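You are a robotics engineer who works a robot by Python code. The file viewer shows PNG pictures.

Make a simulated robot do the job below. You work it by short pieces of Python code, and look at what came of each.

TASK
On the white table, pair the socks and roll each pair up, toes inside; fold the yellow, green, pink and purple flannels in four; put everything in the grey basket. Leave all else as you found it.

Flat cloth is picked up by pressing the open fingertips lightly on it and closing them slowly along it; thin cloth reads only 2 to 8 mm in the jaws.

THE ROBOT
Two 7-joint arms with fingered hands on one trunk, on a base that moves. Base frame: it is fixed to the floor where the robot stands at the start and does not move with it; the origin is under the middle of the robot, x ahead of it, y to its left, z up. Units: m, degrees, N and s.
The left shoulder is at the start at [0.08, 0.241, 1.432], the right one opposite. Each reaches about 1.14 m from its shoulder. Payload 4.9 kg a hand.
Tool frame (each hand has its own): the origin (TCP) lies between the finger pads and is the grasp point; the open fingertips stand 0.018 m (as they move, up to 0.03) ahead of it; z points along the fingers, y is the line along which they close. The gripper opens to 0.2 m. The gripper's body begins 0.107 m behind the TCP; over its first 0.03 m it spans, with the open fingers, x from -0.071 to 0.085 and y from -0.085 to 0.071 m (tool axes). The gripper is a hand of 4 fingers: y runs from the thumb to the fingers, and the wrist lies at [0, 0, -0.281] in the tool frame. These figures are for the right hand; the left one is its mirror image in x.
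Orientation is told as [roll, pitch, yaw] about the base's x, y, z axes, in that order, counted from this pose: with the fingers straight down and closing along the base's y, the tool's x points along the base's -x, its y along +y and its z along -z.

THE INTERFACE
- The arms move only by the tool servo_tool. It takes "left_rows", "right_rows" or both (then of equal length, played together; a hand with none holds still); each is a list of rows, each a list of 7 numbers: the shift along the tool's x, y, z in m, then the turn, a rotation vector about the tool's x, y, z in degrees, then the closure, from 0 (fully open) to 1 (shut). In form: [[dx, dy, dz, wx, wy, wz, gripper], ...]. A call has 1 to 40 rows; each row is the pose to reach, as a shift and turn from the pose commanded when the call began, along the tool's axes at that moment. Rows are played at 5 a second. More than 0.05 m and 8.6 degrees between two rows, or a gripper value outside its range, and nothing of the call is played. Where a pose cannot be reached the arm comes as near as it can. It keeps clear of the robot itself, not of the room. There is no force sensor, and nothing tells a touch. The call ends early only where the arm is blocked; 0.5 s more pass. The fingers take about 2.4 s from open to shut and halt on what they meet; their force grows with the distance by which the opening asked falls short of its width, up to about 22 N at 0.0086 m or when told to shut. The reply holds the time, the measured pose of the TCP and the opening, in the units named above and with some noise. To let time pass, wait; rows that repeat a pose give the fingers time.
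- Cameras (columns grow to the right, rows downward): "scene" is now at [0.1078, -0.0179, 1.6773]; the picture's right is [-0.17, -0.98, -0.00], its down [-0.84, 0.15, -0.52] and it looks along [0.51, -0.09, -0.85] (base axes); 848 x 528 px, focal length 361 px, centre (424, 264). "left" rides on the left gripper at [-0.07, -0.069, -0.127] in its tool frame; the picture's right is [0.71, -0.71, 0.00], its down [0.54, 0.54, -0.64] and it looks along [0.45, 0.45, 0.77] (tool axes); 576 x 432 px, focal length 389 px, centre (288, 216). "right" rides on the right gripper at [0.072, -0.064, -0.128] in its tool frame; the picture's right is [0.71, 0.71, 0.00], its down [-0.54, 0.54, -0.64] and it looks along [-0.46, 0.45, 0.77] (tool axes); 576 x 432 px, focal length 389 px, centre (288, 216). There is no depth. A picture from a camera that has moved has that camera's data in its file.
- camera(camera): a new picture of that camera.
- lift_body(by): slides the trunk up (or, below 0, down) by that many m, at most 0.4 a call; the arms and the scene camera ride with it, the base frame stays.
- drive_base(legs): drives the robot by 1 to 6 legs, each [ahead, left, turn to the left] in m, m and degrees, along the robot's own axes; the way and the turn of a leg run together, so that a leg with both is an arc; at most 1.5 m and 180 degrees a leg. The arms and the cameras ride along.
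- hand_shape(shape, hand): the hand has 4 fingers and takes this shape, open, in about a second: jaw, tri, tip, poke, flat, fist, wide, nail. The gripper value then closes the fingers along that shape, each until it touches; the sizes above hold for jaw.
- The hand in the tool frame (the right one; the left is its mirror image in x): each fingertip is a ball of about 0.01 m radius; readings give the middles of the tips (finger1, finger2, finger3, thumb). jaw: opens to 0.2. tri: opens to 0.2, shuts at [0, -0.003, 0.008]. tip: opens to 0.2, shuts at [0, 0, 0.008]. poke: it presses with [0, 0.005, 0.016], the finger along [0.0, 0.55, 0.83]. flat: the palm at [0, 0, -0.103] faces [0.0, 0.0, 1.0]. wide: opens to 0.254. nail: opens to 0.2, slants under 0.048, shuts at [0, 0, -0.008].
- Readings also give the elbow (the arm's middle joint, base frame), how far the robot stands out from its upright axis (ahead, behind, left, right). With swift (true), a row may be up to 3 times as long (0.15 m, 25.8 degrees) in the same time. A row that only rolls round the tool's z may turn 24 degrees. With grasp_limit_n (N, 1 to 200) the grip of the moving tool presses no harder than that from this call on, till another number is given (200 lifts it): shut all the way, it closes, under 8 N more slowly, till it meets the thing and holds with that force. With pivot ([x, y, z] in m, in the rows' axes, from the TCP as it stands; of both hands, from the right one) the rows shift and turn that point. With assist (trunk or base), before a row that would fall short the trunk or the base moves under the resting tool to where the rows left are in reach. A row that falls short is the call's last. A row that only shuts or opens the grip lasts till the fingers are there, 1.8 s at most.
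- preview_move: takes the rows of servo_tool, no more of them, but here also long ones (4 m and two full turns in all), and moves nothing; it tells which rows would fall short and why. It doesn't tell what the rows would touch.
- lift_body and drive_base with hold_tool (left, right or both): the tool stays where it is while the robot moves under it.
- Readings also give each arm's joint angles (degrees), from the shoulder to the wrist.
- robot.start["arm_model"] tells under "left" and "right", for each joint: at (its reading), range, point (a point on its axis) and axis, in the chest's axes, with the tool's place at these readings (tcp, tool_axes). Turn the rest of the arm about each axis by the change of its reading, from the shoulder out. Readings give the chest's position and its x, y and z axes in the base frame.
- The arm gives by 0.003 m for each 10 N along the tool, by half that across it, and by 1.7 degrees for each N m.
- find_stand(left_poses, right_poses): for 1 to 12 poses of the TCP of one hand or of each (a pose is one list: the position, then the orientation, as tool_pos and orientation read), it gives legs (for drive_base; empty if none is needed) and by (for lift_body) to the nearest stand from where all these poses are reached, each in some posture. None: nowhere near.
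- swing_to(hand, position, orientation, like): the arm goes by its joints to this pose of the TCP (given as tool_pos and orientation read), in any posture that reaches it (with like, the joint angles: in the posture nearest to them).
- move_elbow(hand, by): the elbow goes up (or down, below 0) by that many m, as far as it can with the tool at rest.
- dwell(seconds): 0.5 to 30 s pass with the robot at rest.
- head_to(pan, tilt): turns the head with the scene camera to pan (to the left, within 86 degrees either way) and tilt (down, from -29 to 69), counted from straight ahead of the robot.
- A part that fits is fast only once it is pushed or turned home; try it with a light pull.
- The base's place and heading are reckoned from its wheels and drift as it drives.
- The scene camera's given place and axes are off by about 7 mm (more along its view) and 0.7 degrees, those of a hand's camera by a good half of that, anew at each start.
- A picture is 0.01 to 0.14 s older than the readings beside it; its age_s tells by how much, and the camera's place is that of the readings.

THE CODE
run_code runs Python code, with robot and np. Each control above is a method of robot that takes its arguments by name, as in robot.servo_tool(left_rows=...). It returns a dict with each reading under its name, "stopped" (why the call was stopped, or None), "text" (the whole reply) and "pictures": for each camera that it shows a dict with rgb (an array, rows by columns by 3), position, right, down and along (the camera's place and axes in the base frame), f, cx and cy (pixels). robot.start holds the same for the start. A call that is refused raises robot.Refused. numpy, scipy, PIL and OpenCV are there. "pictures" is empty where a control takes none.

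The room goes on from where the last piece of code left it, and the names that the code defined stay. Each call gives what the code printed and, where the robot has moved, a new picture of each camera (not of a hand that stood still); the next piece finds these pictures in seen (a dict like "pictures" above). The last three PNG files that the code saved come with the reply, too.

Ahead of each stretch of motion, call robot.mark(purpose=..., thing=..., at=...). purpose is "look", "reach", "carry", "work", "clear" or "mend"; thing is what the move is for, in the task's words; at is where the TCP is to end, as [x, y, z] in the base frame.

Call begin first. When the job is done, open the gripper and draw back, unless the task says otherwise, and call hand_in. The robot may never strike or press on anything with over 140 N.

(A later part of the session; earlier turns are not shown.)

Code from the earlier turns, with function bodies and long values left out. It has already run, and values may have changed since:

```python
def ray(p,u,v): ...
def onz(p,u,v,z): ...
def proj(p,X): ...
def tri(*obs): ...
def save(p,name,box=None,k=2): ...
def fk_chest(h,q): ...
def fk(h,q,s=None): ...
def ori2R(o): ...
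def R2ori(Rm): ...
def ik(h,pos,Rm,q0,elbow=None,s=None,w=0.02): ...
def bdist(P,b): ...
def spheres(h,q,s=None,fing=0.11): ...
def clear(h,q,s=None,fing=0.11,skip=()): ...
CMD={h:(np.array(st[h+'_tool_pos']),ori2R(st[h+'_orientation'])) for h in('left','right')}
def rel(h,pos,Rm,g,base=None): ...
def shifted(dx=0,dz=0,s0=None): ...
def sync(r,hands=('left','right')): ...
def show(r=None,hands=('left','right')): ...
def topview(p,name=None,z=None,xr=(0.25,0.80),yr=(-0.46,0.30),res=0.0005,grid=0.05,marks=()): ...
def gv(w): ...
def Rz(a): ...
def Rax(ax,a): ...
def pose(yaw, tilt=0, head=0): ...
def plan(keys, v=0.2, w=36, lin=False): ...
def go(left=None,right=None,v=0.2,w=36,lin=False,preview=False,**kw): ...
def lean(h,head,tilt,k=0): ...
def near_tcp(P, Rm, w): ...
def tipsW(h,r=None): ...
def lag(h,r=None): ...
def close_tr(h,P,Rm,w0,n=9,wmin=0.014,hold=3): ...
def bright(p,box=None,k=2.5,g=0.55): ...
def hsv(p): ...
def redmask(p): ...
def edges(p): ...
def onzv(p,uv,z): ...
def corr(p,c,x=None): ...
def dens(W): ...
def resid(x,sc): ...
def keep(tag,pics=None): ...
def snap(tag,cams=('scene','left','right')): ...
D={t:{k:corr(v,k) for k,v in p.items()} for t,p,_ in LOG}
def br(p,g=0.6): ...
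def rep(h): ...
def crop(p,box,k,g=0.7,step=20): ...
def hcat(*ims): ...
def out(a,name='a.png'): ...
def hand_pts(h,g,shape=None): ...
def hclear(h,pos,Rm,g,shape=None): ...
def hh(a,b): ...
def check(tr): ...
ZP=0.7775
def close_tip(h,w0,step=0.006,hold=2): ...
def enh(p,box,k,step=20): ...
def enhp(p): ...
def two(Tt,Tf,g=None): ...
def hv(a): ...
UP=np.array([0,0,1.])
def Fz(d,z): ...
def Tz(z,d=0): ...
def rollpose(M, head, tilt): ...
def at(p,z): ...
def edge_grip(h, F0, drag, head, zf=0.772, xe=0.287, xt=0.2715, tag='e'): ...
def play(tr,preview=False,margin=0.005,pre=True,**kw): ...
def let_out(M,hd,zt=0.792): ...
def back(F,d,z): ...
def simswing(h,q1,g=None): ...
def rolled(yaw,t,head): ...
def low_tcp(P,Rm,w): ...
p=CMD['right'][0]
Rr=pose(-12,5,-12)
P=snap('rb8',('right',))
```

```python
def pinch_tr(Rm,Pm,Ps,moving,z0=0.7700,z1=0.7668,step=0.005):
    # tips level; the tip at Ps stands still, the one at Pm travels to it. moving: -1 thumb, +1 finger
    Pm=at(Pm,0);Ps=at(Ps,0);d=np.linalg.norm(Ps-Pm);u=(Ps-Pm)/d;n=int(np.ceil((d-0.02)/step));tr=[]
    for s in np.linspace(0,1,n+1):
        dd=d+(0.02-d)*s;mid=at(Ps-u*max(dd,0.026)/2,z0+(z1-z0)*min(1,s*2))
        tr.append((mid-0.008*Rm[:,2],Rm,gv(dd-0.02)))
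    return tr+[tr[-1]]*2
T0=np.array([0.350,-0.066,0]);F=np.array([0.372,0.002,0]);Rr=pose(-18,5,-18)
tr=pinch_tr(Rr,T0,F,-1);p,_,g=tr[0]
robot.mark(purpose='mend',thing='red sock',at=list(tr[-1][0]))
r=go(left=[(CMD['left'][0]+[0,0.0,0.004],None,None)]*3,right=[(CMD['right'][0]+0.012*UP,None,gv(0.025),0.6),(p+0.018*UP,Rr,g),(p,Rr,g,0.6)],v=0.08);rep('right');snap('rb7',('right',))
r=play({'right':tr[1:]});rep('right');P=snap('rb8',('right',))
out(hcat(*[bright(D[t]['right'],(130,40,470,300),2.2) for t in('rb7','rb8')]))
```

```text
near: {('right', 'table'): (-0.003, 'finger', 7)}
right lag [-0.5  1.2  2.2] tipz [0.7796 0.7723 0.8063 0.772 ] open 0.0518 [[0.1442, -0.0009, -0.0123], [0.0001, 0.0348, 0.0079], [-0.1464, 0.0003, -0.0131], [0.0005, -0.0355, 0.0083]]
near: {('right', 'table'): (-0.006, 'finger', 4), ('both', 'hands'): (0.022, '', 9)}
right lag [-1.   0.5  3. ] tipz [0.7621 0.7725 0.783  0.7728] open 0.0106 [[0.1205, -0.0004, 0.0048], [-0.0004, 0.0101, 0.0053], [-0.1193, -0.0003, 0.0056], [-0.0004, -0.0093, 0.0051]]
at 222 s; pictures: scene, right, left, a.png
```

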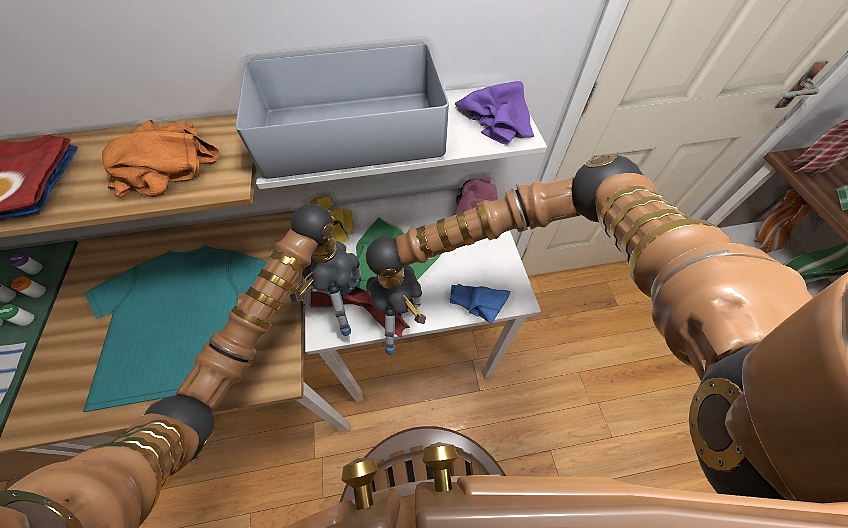

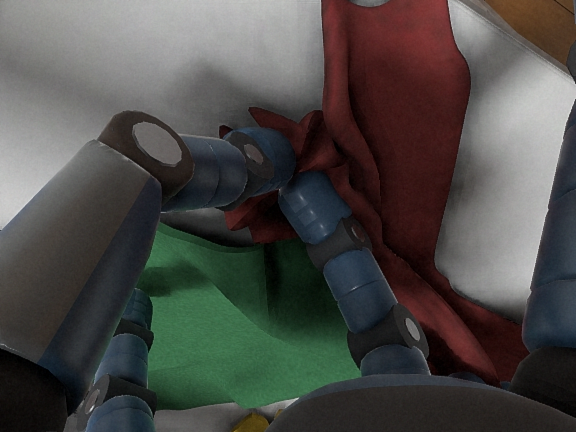

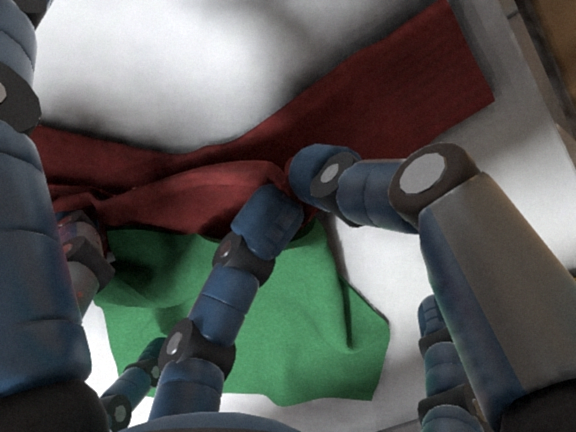

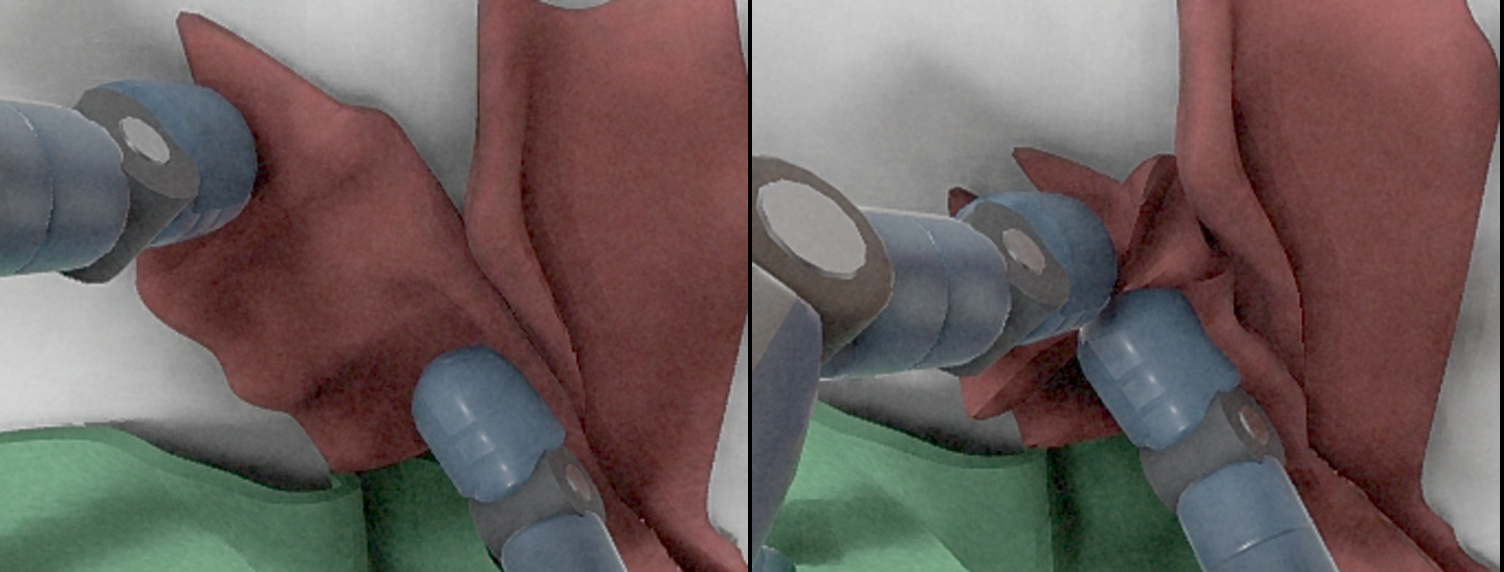

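```python
robot.mark(purpose='carry',thing='red sock',at=[0.362,0.013,0.788])
pr=CMD['right'][0]
r=go(left=[((0.422,0.14,0.818),None,None),((0.428,0.175,0.81),pose(-178),None),((0.432,0.187,0.792),pose(-180),None)],
     right=[(pr+[0.002,-0.003,0.03],None,None),((0.364,0.006,0.81),pose(-45,4,-45),None),((0.362,0.012,0.79),pose(-55,3,-55),None)],v=0.05)
rep('left');rep('right');P=snap('rb9')
```

```text
near: {('left', 'table'): (0.011, 'finger', 10), ('right', 'table'): (0.004, 'finger', 0), ('both', 'hands'): (0.017, '', 1)}
left lag [-0.2  0.4  0.3] tipz [0.7859 0.7902 0.7867 0.7865] open 0.0122 [[-0.1154, 0.0002, 0.0062], [-0.0003, 0.0076, 0.0021], [0.1158, 0.0003, 0.0058], [-0.0004, -0.0112, 0.0058]]
right lag [-1.2  1.1 -0.1] tipz [0.778  0.7846 0.7903 0.7848] open 0.0106 [[0.1154, -0.0005, 0.0055], [-0.0004, 0.0101, 0.0053], [-0.1159, -0.0009, 0.0061], [-0.0004, -0.0093, 0.0051]]
at 225 s; pictures: scene, right, left
```

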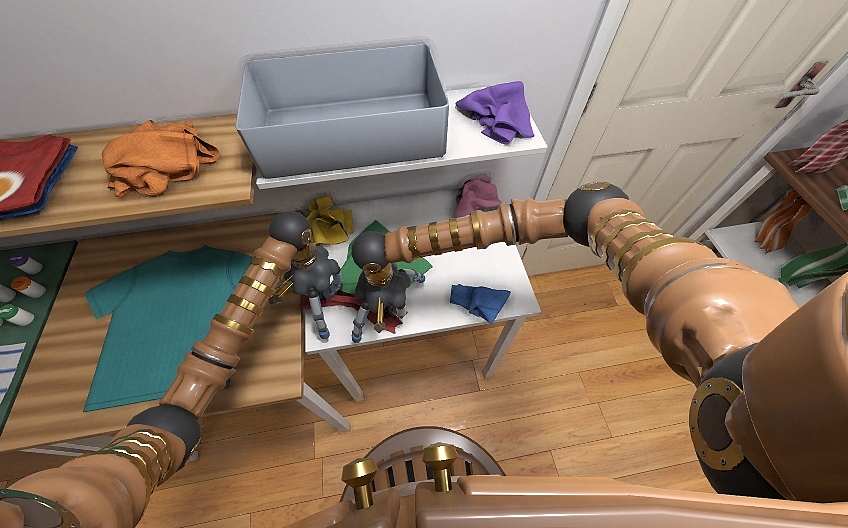

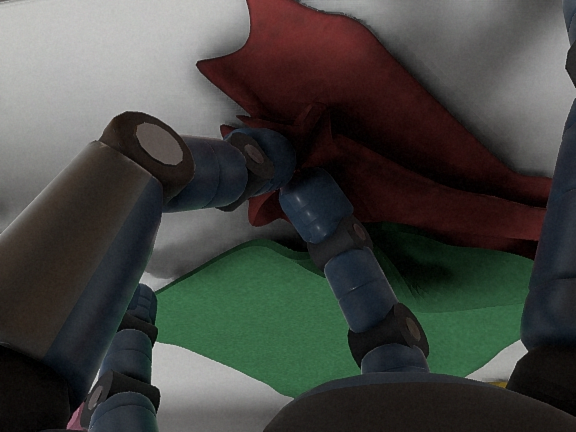

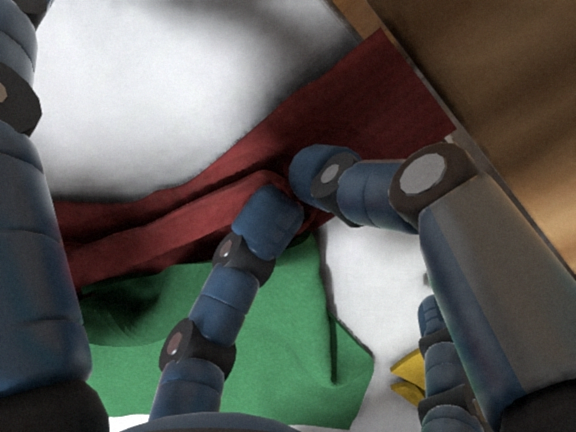

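```python
topview(enhp(P['right']),'a.png',z=0.768,xr=(0.26,0.52),yr=(-0.10,0.20),res=0.0004,grid=0.02,marks=[CMD['right'][0]])
topview(enhp(P['left']),'b.png',z=0.768,xr=(0.30,0.56),yr=(0.0,0.30),res=0.0004,grid=0.02,marks=[CMD['left'][0]])
```

```text
at 225 s; pictures: a.png, b.png
```

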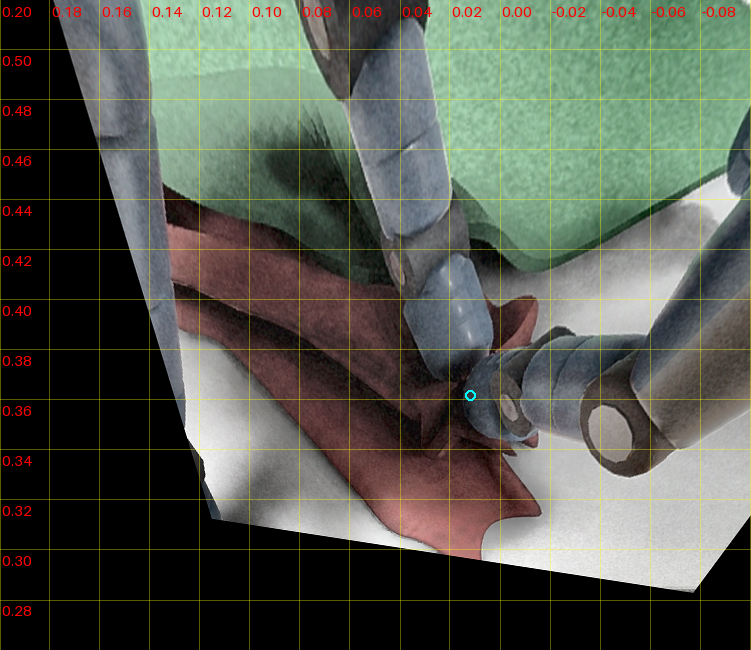

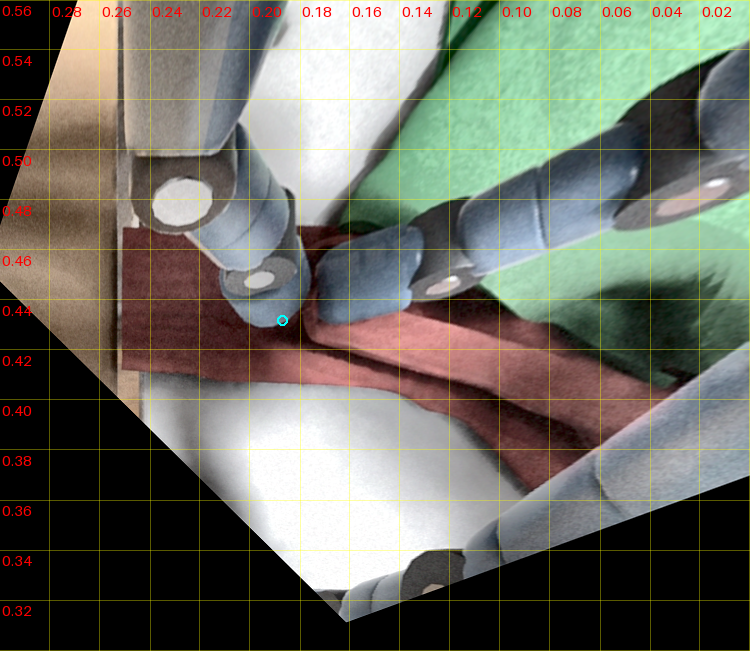

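```python
robot.mark(purpose='carry',thing='red sock',at=[0.33,0.012,0.785])
Fr=np.array([0.366,0.036,0.7765]);u=hv(30)
r=go(left=[((0.432,0.187,0.787),None,None),((0.432,0.192,0.784),None,gv(0.025),0.8),((0.432,0.195,0.782),None,gv(0.035),0.5)],
     right=[((0.358,0.028,0.793),pose(-58),None),(*two(Fr-0.026*u,Fr,gv(0.012)),0.8),(*two(Fr-0.034*u,Fr),0.5)],v=0.05)
r=play({'right':[two(Fr-d*u,Fr) for d in np.linspace(0.034,0.082,9)[1:]]});rep('right');rep('left')
robot.mark(purpose='reach',thing='green flannel',at=[0.40,-0.05,0.86])
r=go(right=[(CMD['right'][0]+0.03*UP,None,None),((0.385,-0.06,0.86),pose(-30,10,60),gv(0.04))],v=0.12)
P=snap('rb10')
topview(enhp(P['right']),'a.png',z=0.768,xr=(0.26,0.70),yr=(-0.20,0.26),res=0.0005,grid=0.02)
```

```text
near: {('left', 'wshelf'): (0.024, 'wrist', 7), ('left', 'table'): (0.001, 'finger', 8), ('left', 'wtable'): (0.016, 'finger', 8), ('right', 'table'): (0.004, 'finger', 5), ('both', 'hands'): (0.015, '', 2)}
near: {('right', 'table'): (0.004, 'finger', 0)}
right lag [-1.4  0.8 -0.3] tipz [0.7965 0.7762 0.7982 0.7761] open 0.0637 [[0.1449, -0.0001, -0.0128], [-0.0005, 0.0406, 0.0079], [-0.1458, -0.0005, -0.0135], [-0.0007, -0.0404, 0.0082]]
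left lag [-0.3 -0.1  0.7] tipz [0.7955 0.7749 0.7958 0.7745] open 0.0363 [[-0.1464, 0.0, -0.0131], [-0.0004, 0.0271, 0.0078], [0.1465, 0.0004, -0.0128], [0.0006, -0.0275, 0.0082]]
near: {('right', 'table'): (0.02, 'finger', 0)}
at 232 s; pictures: scene, right, left, a.png
```

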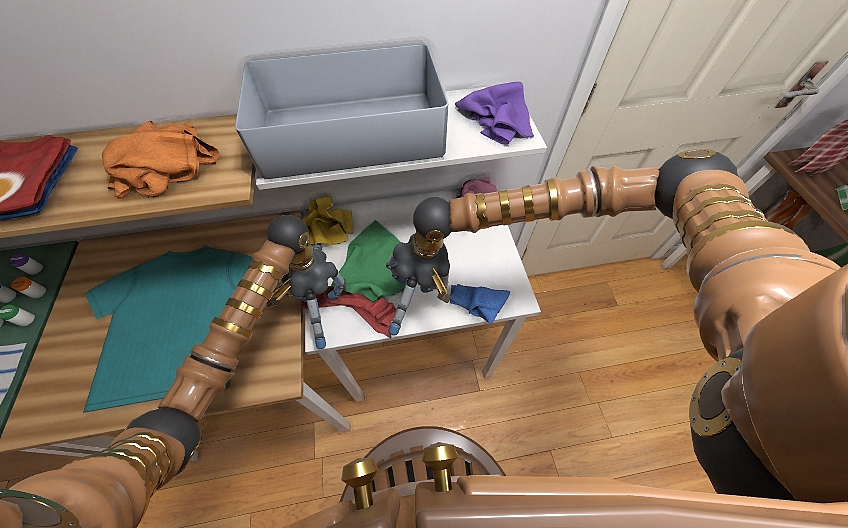

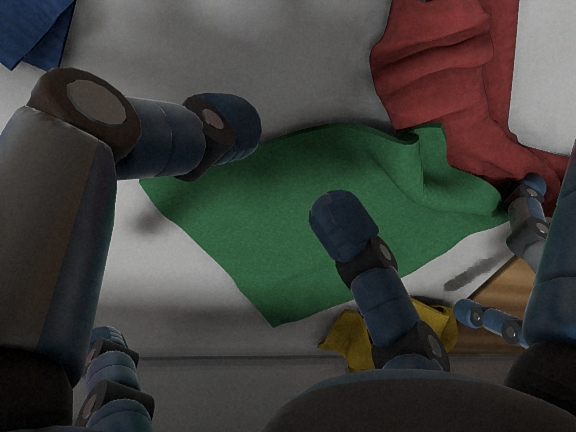

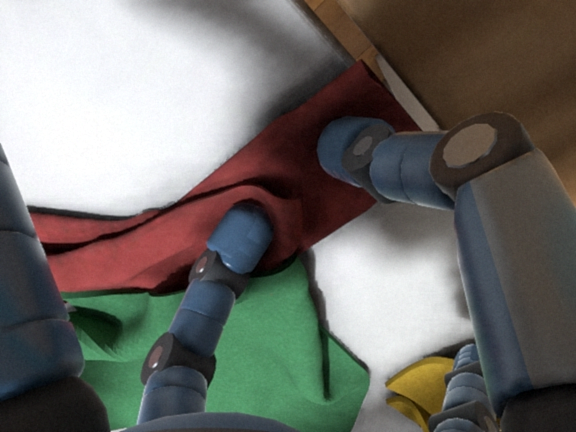

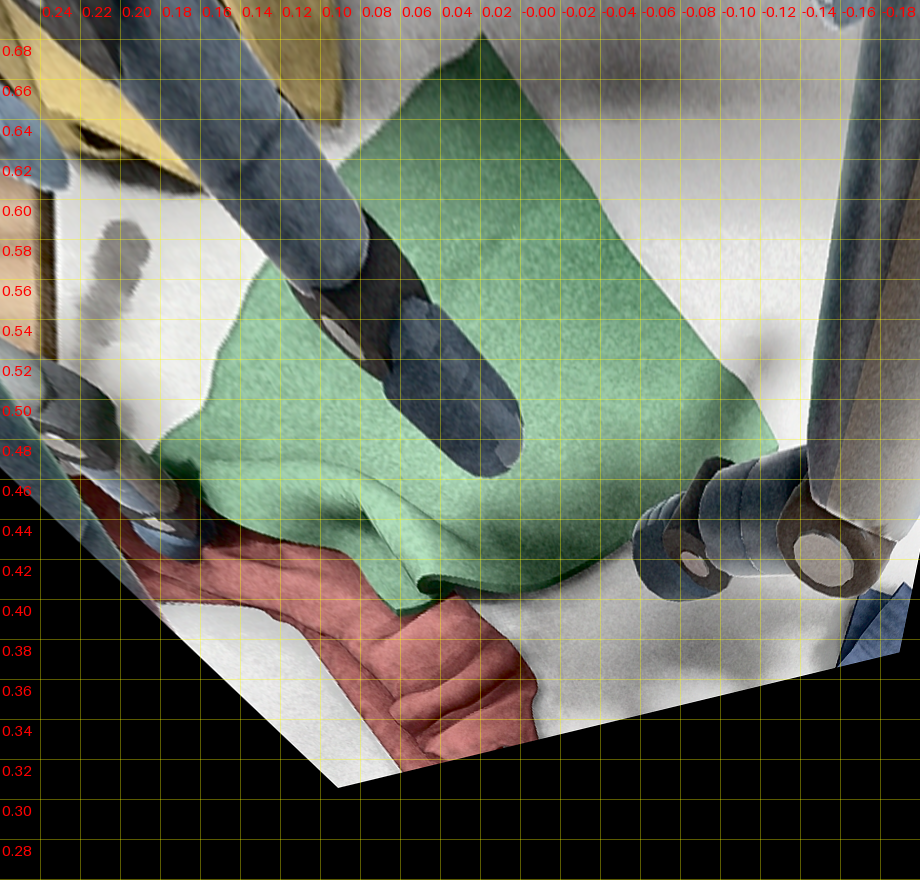

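```python
Rr=pose(-20,42,70);w=0.016
a=low_tcp((0.475,-0.055,0.7705),Rr,w);b=low_tcp((0.575,-0.125,0.7705),Rr,w)
robot.mark(purpose='mend',thing='green flannel',at=list(b))
r=go(right=[(a+[-0.008,0,0.03],Rr,gv(w)),(a,Rr,None,0.6)],v=0.12);rep('right')
r=go(right=[(b,None,None)],v=0.06);rep('right');P=snap('gr3')
```

```text
near: {('right', 'table'): (-0.002, 'finger', 7)}
right lag [-1.2  0.5  0.7] tipz [0.797  0.7948 0.7968 0.7736] open 0.0139 [[0.1442, -0.0004, -0.0106], [-0.0006, 0.0169, 0.0077], [-0.1436, -0.0003, -0.0109], [-0.0003, -0.0157, 0.0069]]
near: {('right', 'table'): (-0.002, 'finger', 0)}
right lag [-2.   2.3  1.5] tipz [0.7983 0.7956 0.7983 0.7729] open 0.0145 [[0.1442, -0.0004, -0.0106], [-0.0006, 0.0169, 0.0077], [-0.1436, 0.0004, -0.0118], [-0.0006, -0.0167, 0.008]]
at 236 s; pictures: scene, right
```

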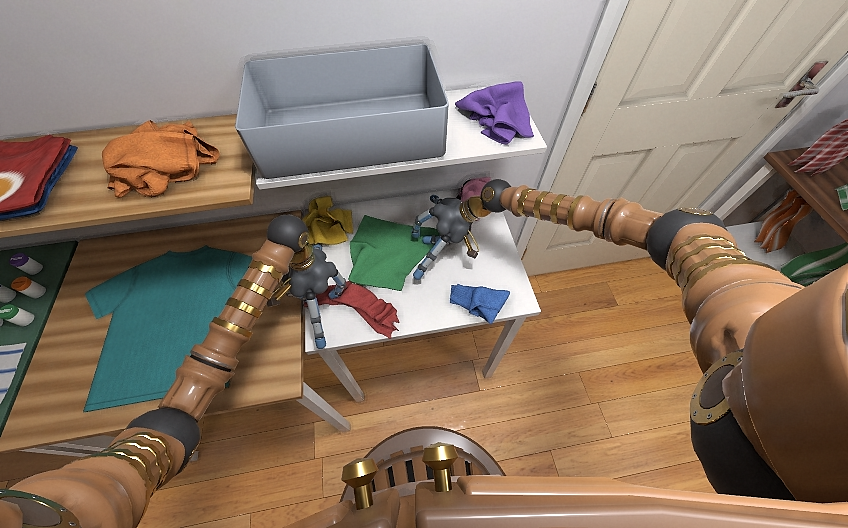

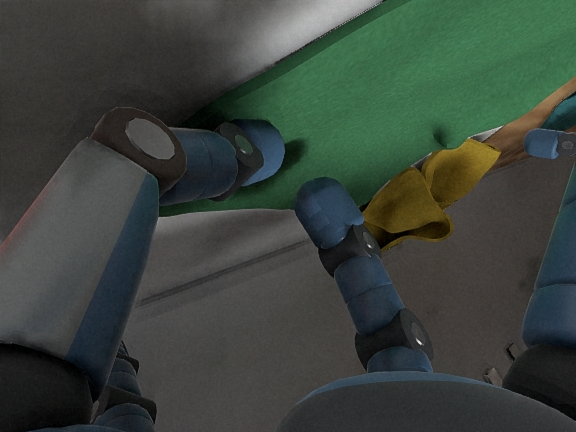

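```python
topview(br(P['scene'],0.8),'a.png',z=0.767,xr=(0.26,0.78),yr=(-0.40,0.28),res=0.0006,grid=0.02)
out(bright(P['left'],None,1.5,0.7),'b.png')
```

```text
at 236 s; pictures: a.png, b.png
```

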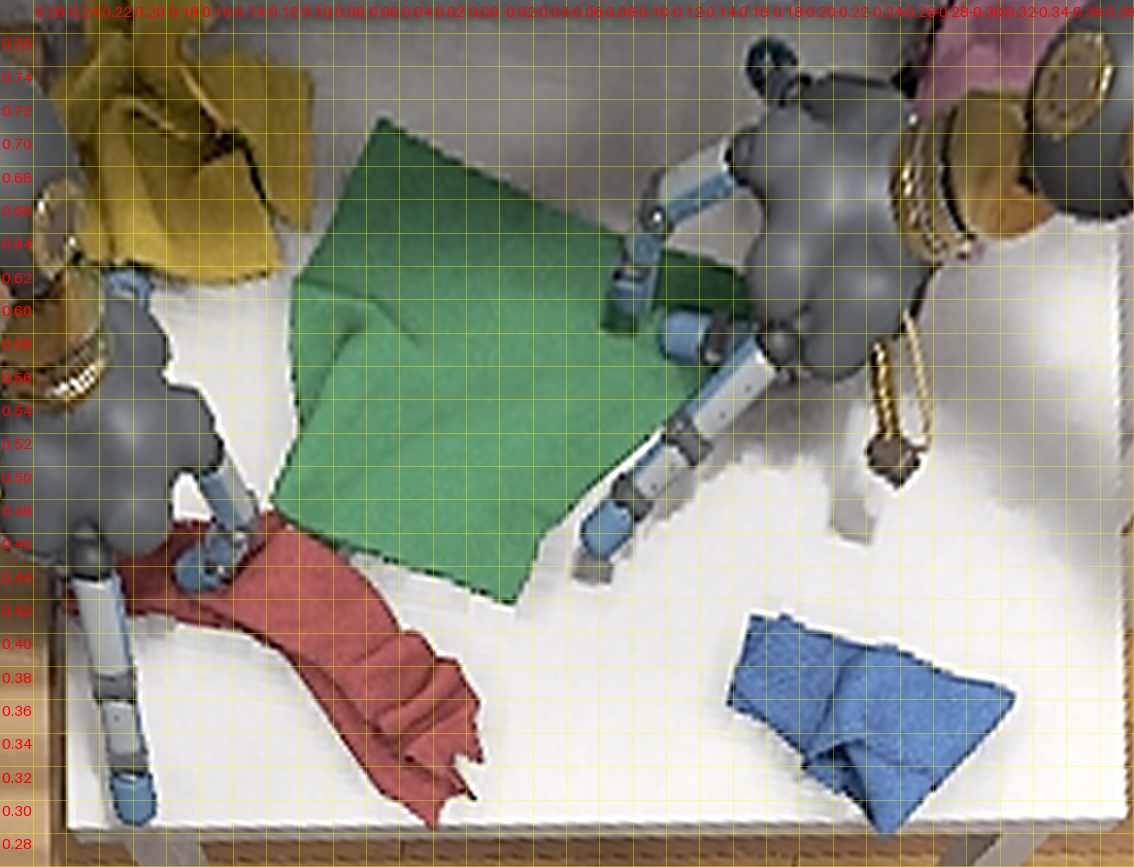

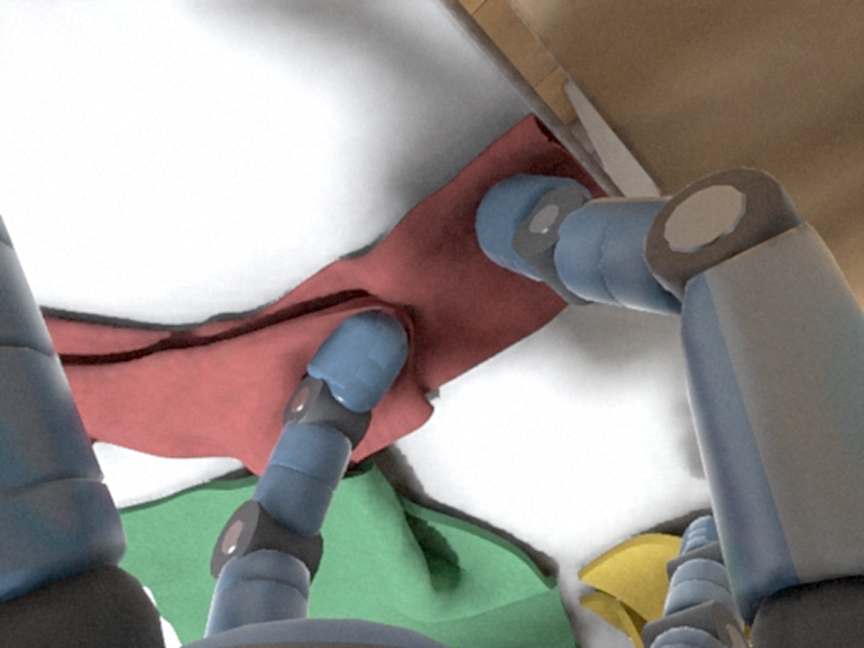

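```python
b2=low_tcp((0.598,-0.16,0.7705),Rr,w)
robot.mark(purpose='mend',thing='green flannel',at=list(b2))
r=go(right=[(b2,None,None)],v=0.05);P=snap('gr4')
out(hcat(enh(D['gr3']['left'],(120,180,360,400),3.2),enh(P['left'],(120,180,360,400),3.2)))
```

```text
near: {('right', 'wall'): (0.024, 'side', 4), ('right', 'table'): (-0.002, 'finger', 0)}
at 238 s; pictures: scene, right, a.png
```

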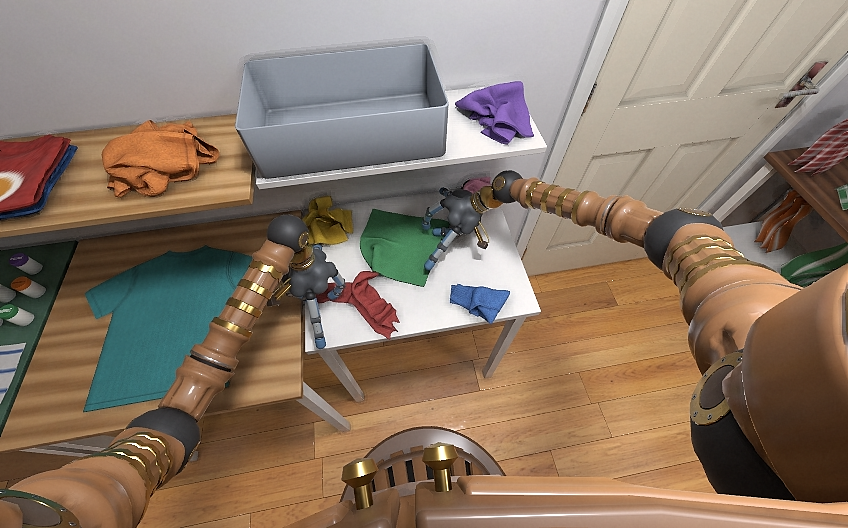

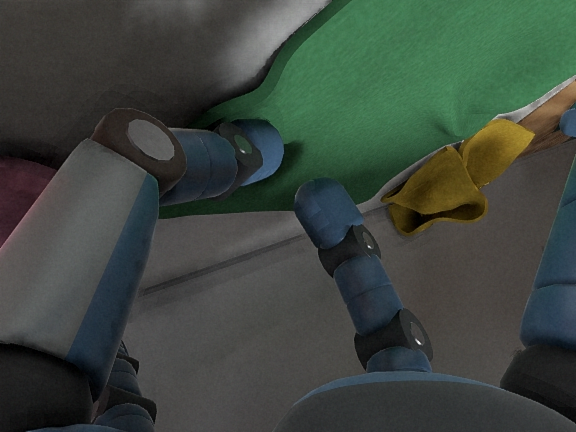

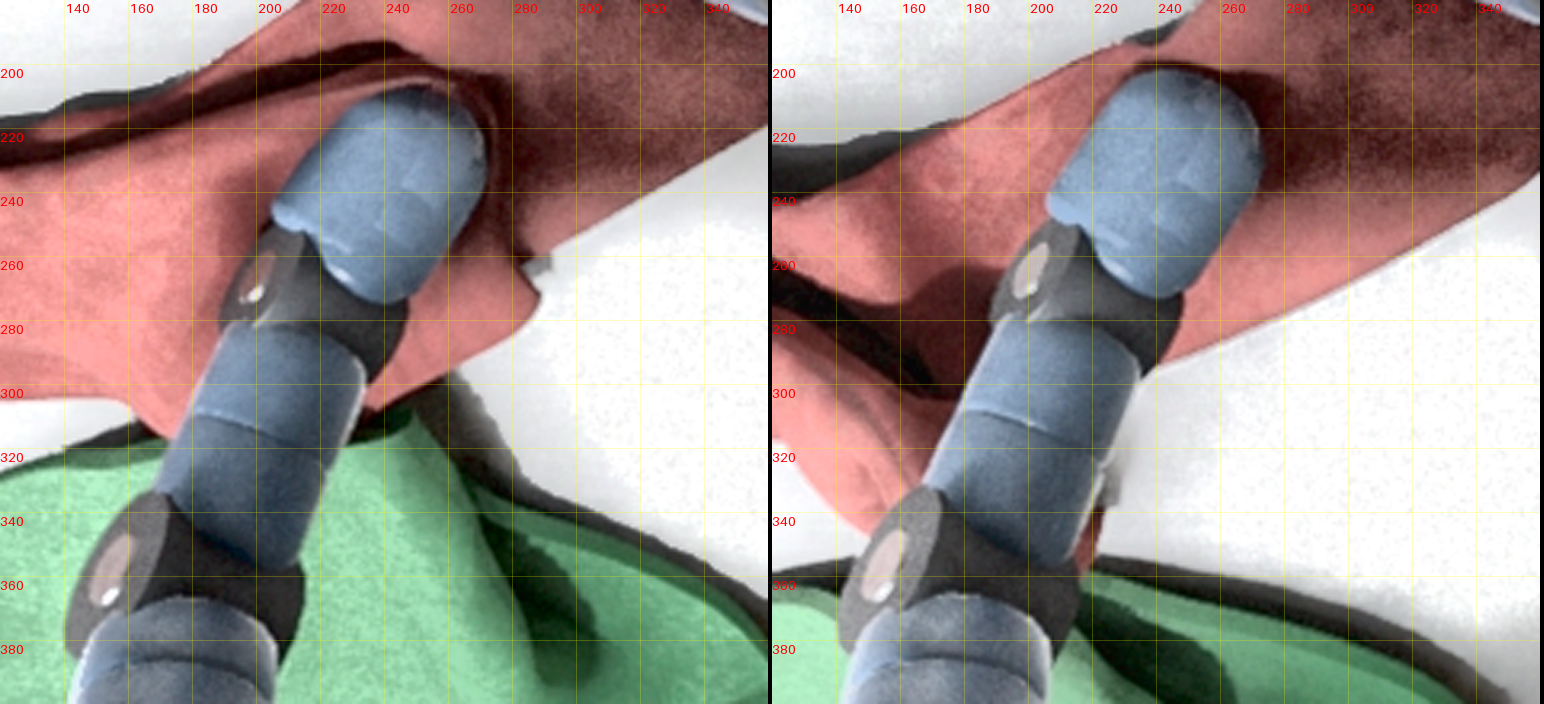

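```python
robot.mark(purpose='mend',thing='red sock',at=[0.425,0.10,0.83])
r=go(left=[((0.425,0.19,0.805),pose(-180,3,0),None),((0.44,0.10,0.835),pose(-150,8,0),gv(0.11))],v=0.1)
P=snap('j1')
topview(enhp(P['left']),'a.png',z=0.77,xr=(0.38,0.62),yr=(-0.06,0.24),res=0.0003,grid=0.02)
```

```text
near: {('left', 'table'): (0.014, 'finger', 0)}
at 240 s; pictures: scene, left, a.png
```

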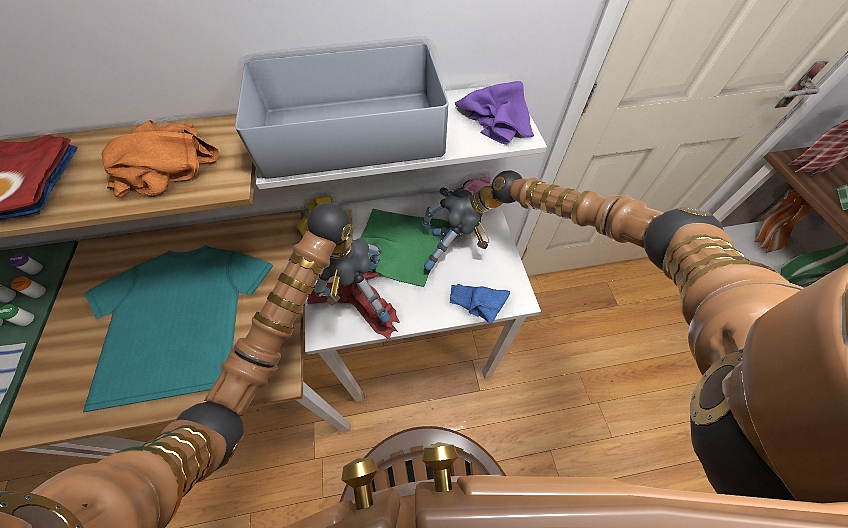

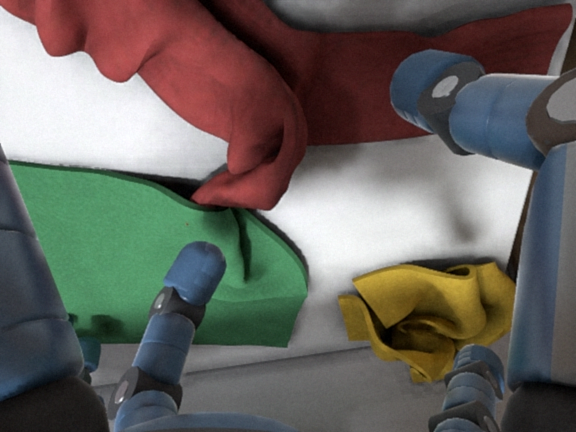

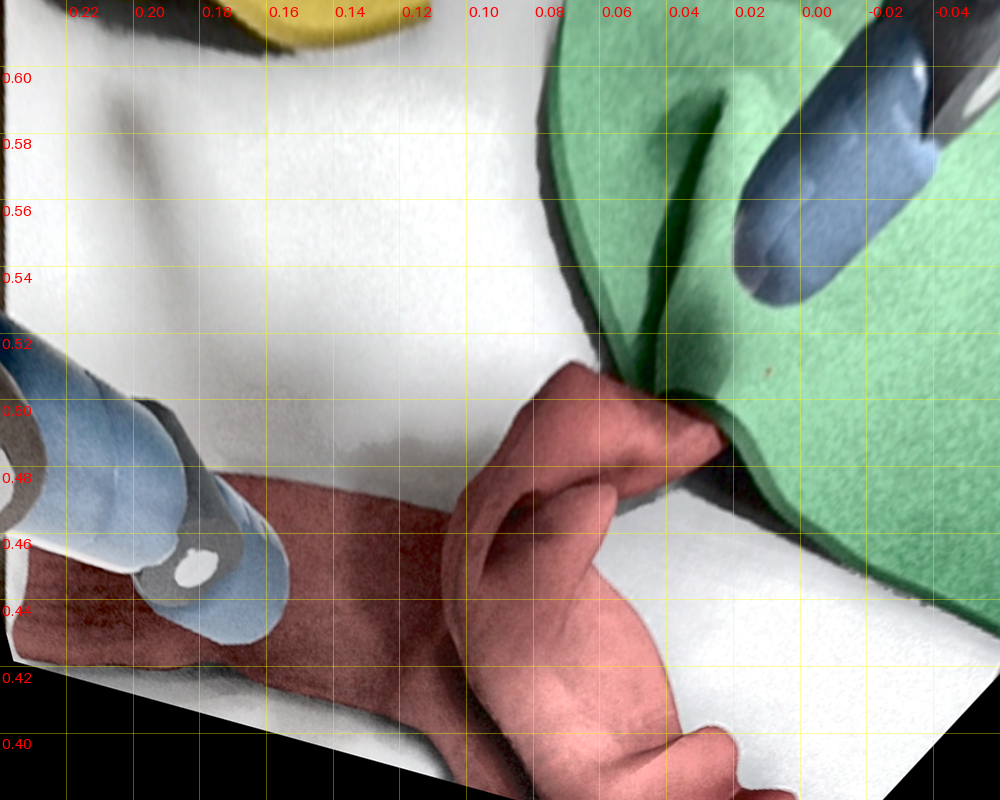

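```python
robot.mark(purpose='mend',thing='red sock',at=[0.484,0.072,0.781])
r=go(left=[((0.472,0.075,0.808),pose(-210,3,-30),gv(0.062)),((0.484,0.072,0.7805),pose(-210),None,0.7)],v=0.1,w=42);rep('left')
r=play({'left':close_tip('left',0.062)});rep('left');P=snap('j2',('left',))
out(bright(P['left'],None,1.7,0.7),'b.png')
```

```text
near: {('left', 'shelf'): (0.015, 'wrist', 10), ('left', 'table'): (-0.0, 'finger', 11)}
left lag [ 0.  -0.1  0.2] tipz [0.7932 0.7723 0.7928 0.7726] open 0.0604 [[-0.1453, -0.0007, -0.012], [0.0002, 0.0397, 0.0083], [0.1459, 0.0001, -0.0126], [-0.0002, -0.0407, 0.0082]]
near: {('left', 'shelf'): (0.016, 'wrist', 0), ('left', 'table'): (-0.0, 'finger', 0)}
left lag [-0.1  0.2 -0.3] tipz [0.7741 0.7753 0.7739 0.7749] open 0.0099 [[-0.1157, 0.0002, 0.0063], [-0.0005, 0.0079, 0.0049], [0.1161, 0.0001, 0.0061], [0.0002, -0.0105, 0.0053]]
at 249 s; pictures: scene, left, b.png
```

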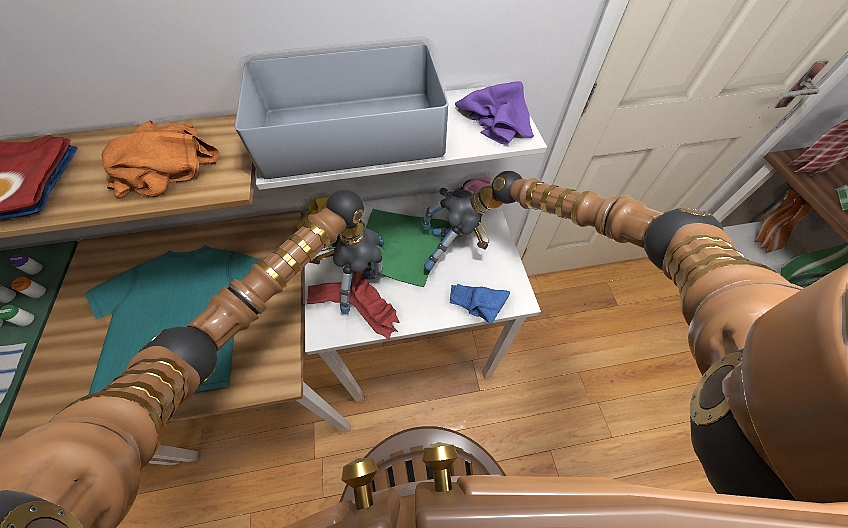

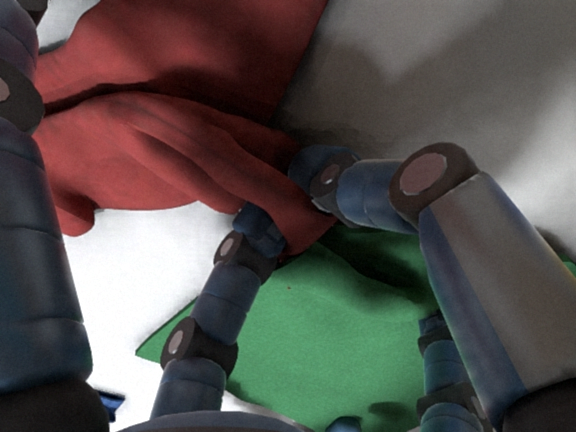

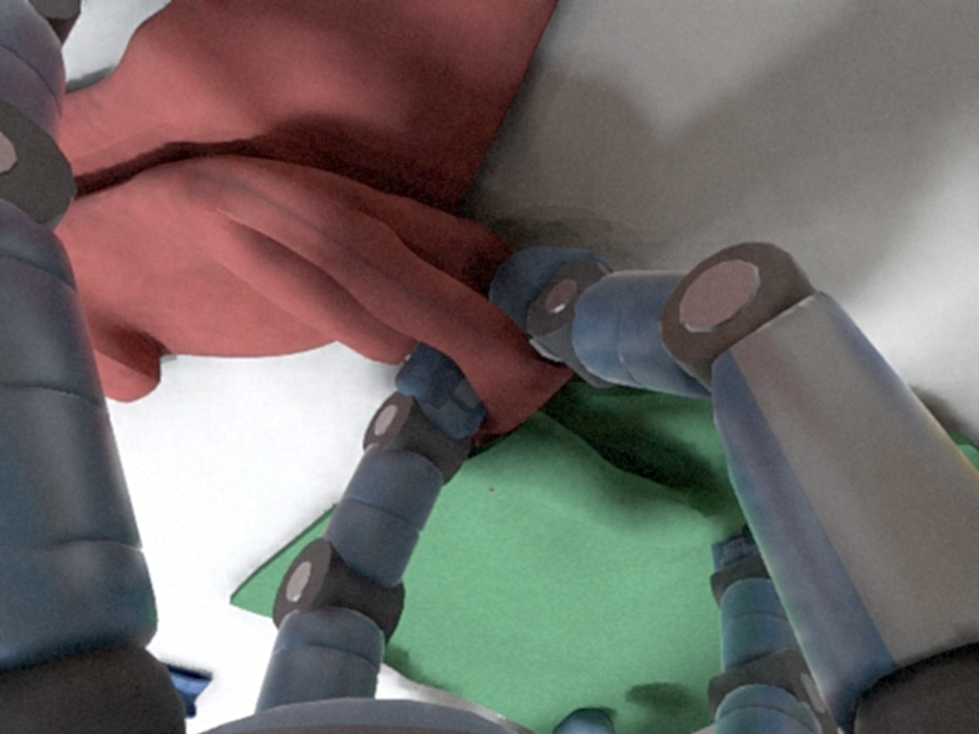

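```python
robot.mark(purpose='mend',thing='red sock',at=[0.45,0.135,0.792])
pr=CMD['right'][0]
r=go(left=[((0.48,0.076,0.789),None,None,0.6),((0.45,0.135,0.792),None,None)],right=[(pr-0.003*UP,None,None,0.6),(None,None,None)],v=0.04)
rep('left');rep('right');P=snap('j3')
out(bright(P['left'],None,1.7,0.7),'b.png')
```

```text
near: {('left', 'shelf'): (0.013, 'wrist', 1), ('left', 'table'): (0.003, 'finger', 0), ('right', 'wall'): (0.024, 'side', 0), ('right', 'table'): (-0.005, 'finger', 1)}
left lag [ 0.8 -1.8  0.1] tipz [0.7854 0.7871 0.7864 0.7868] open 0.0099 [[-0.1157, 0.0002, 0.0063], [0.0008, 0.008, 0.005], [0.1161, 0.0001, 0.0061], [0.0002, -0.0105, 0.0053]]
right lag [-0.9  2.   3.3] tipz [0.7969 0.7944 0.7973 0.7721] open 0.0145 [[0.1442, -0.0004, -0.0106], [-0.0006, 0.0169, 0.0077], [-0.1436, 0.0004, -0.0118], [-0.0006, -0.0159, 0.0081]]
at 252 s; pictures: scene, left, b.png
```

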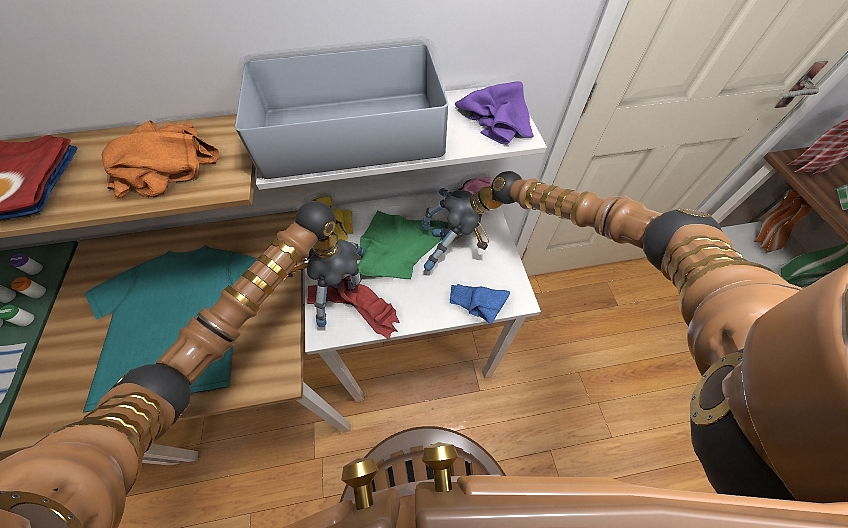

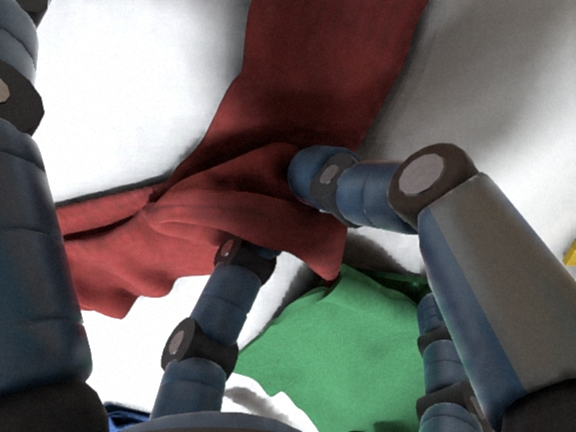

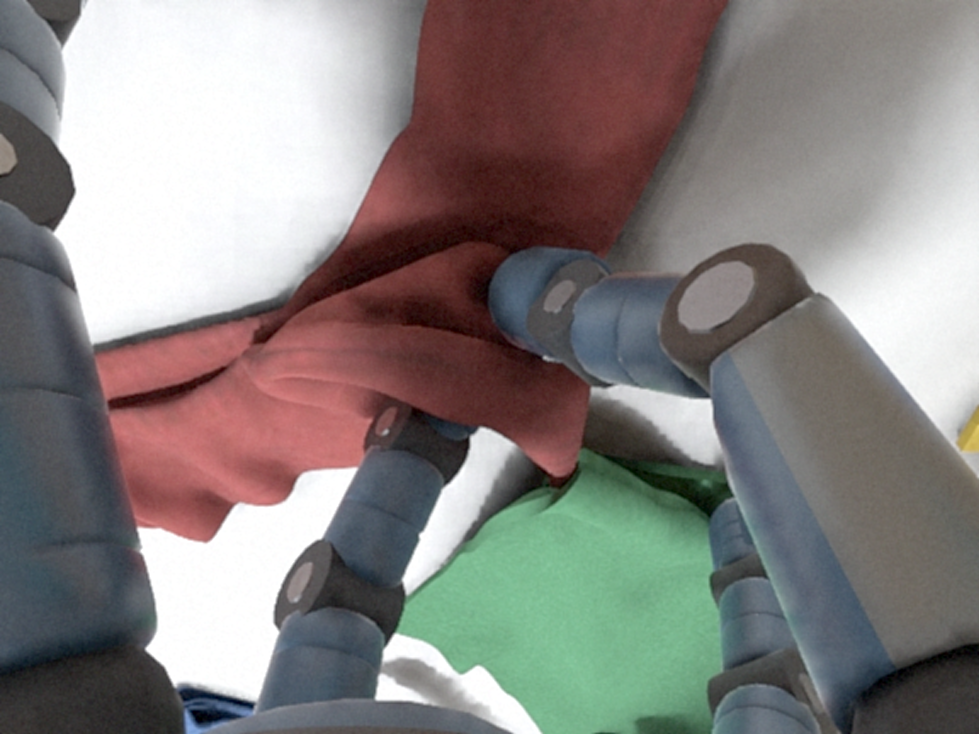

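```python
r=go(left=[((0.436,0.163,0.792),None,None)],v=0.025)
rep('left');rep('right');P=snap('j4')
out(hcat(bright(P['left'],(150,100,500,420),2.4,0.7),bright(P['right'],(100,0,576,300),1.6,0.6)),'b.png')
```

```text
near: {('left', 'table'): (0.011, 'finger', 0)}
left lag [ 0.6 -2.7  0.2] tipz [0.7855 0.7869 0.7865 0.7864] open 0.0099 [[-0.1157, 0.0002, 0.0063], [0.0019, 0.0084, 0.0053], [0.1161, 0.0001, 0.0061], [0.0, -0.0093, 0.0058]]
right lag [-1.5  3.9  2.9] tipz [0.7967 0.7941 0.7966 0.7715] open 0.0152 [[0.1442, -0.0004, -0.0106], [-0.0006, 0.0169, 0.0077], [-0.1436, 0.0004, -0.0118], [-0.0001, -0.0174, 0.007]]
at 254 s; pictures: scene, left, b.png
```

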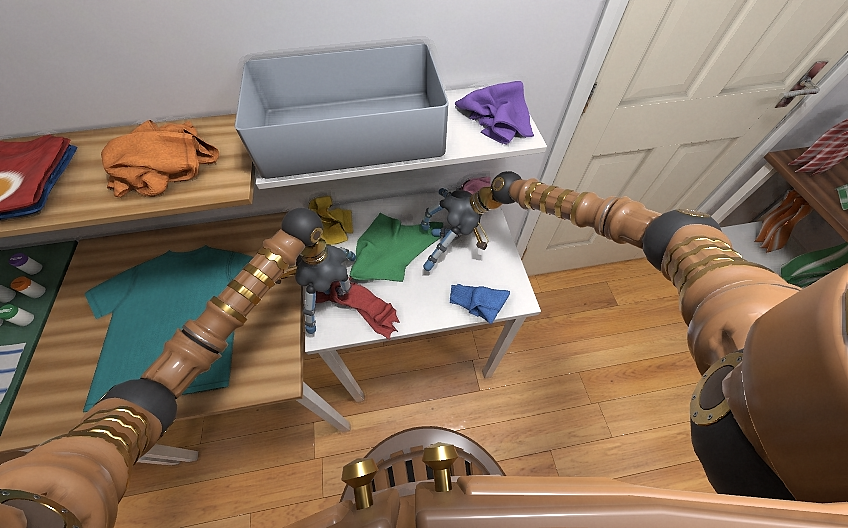

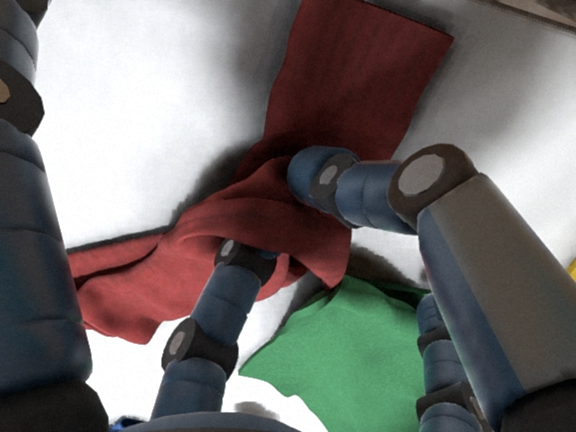

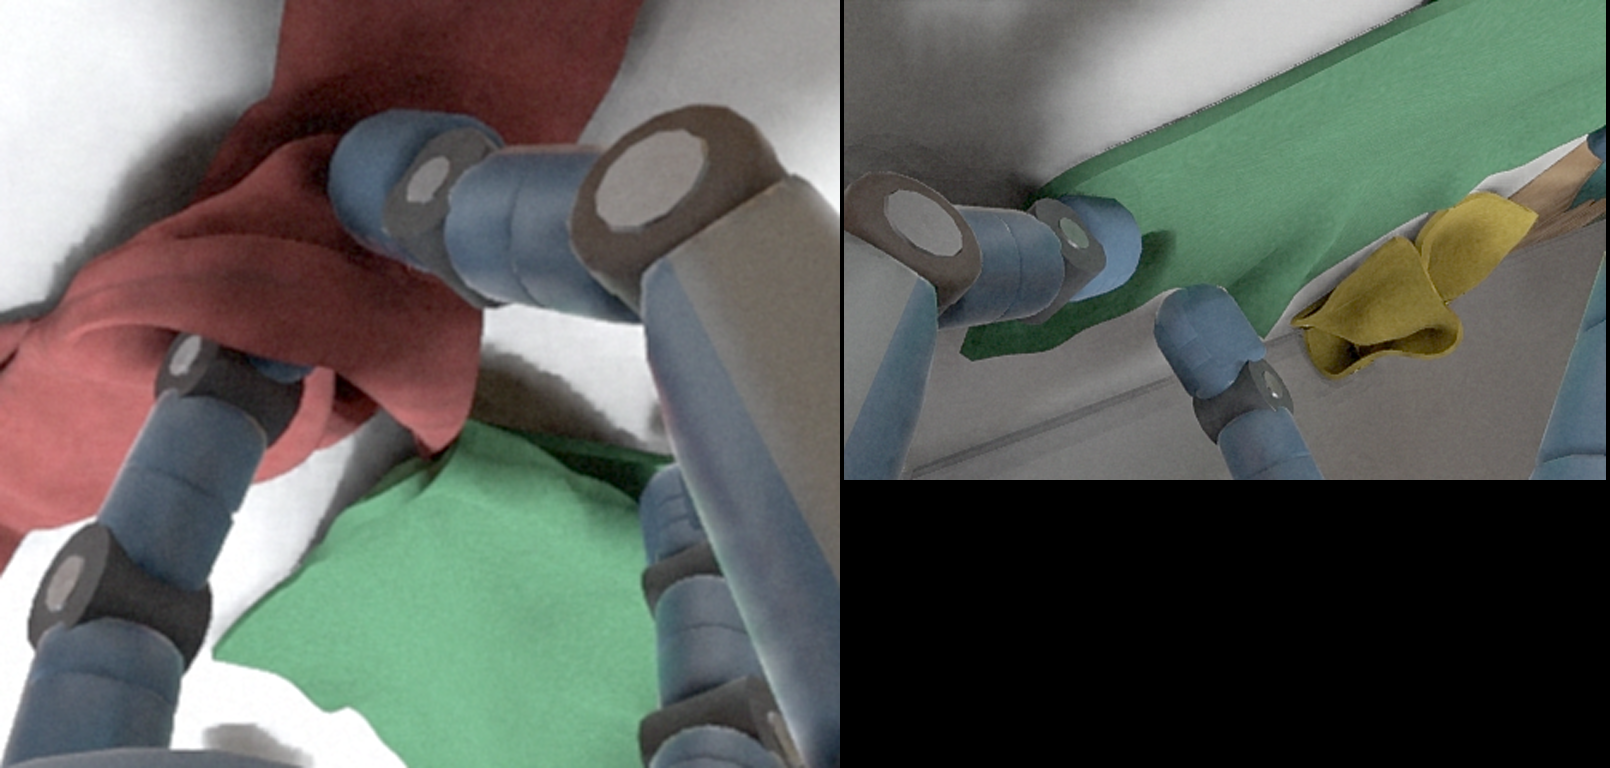

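```python
pr=CMD['right'][0]
r=go(left=[((0.434,0.166,0.797),None,None,0.4),((0.422,0.186,0.812),None,None)],right=[(pr-0.003*UP,None,None,0.4),(None,None,None)],v=0.03)
rep('left');rep('right');P=snap('j5')
out(hcat(bright(P['left'],(150,100,500,420),2.4,0.7),bright(P['right'],(100,0,576,300),1.6,0.6)),'b.png')
```

```text
near: {('left', 'table'): (0.014, 'finger', 0), ('right', 'wall'): (0.024, 'side', 0), ('right', 'table'): (-0.008, 'finger', 1)}
left lag [ 0.3 -3.2 -0. ] tipz [0.8053 0.8072 0.8063 0.8078] open 0.0096 [[-0.1157, 0.0002, 0.0063], [0.0069, 0.0097, 0.0048], [0.1161, 0.0001, 0.0061], [0.0, -0.0101, 0.0042]]
right lag [-2.1  5.3  4.7] tipz [0.7965 0.7929 0.7949 0.7716] open 0.0139 [[0.1439, -0.001, -0.0118], [-0.0006, 0.0169, 0.0077], [-0.1436, 0.0004, -0.0118], [0.0003, -0.0152, 0.0072]]
at 256 s; pictures: scene, left, b.png
```

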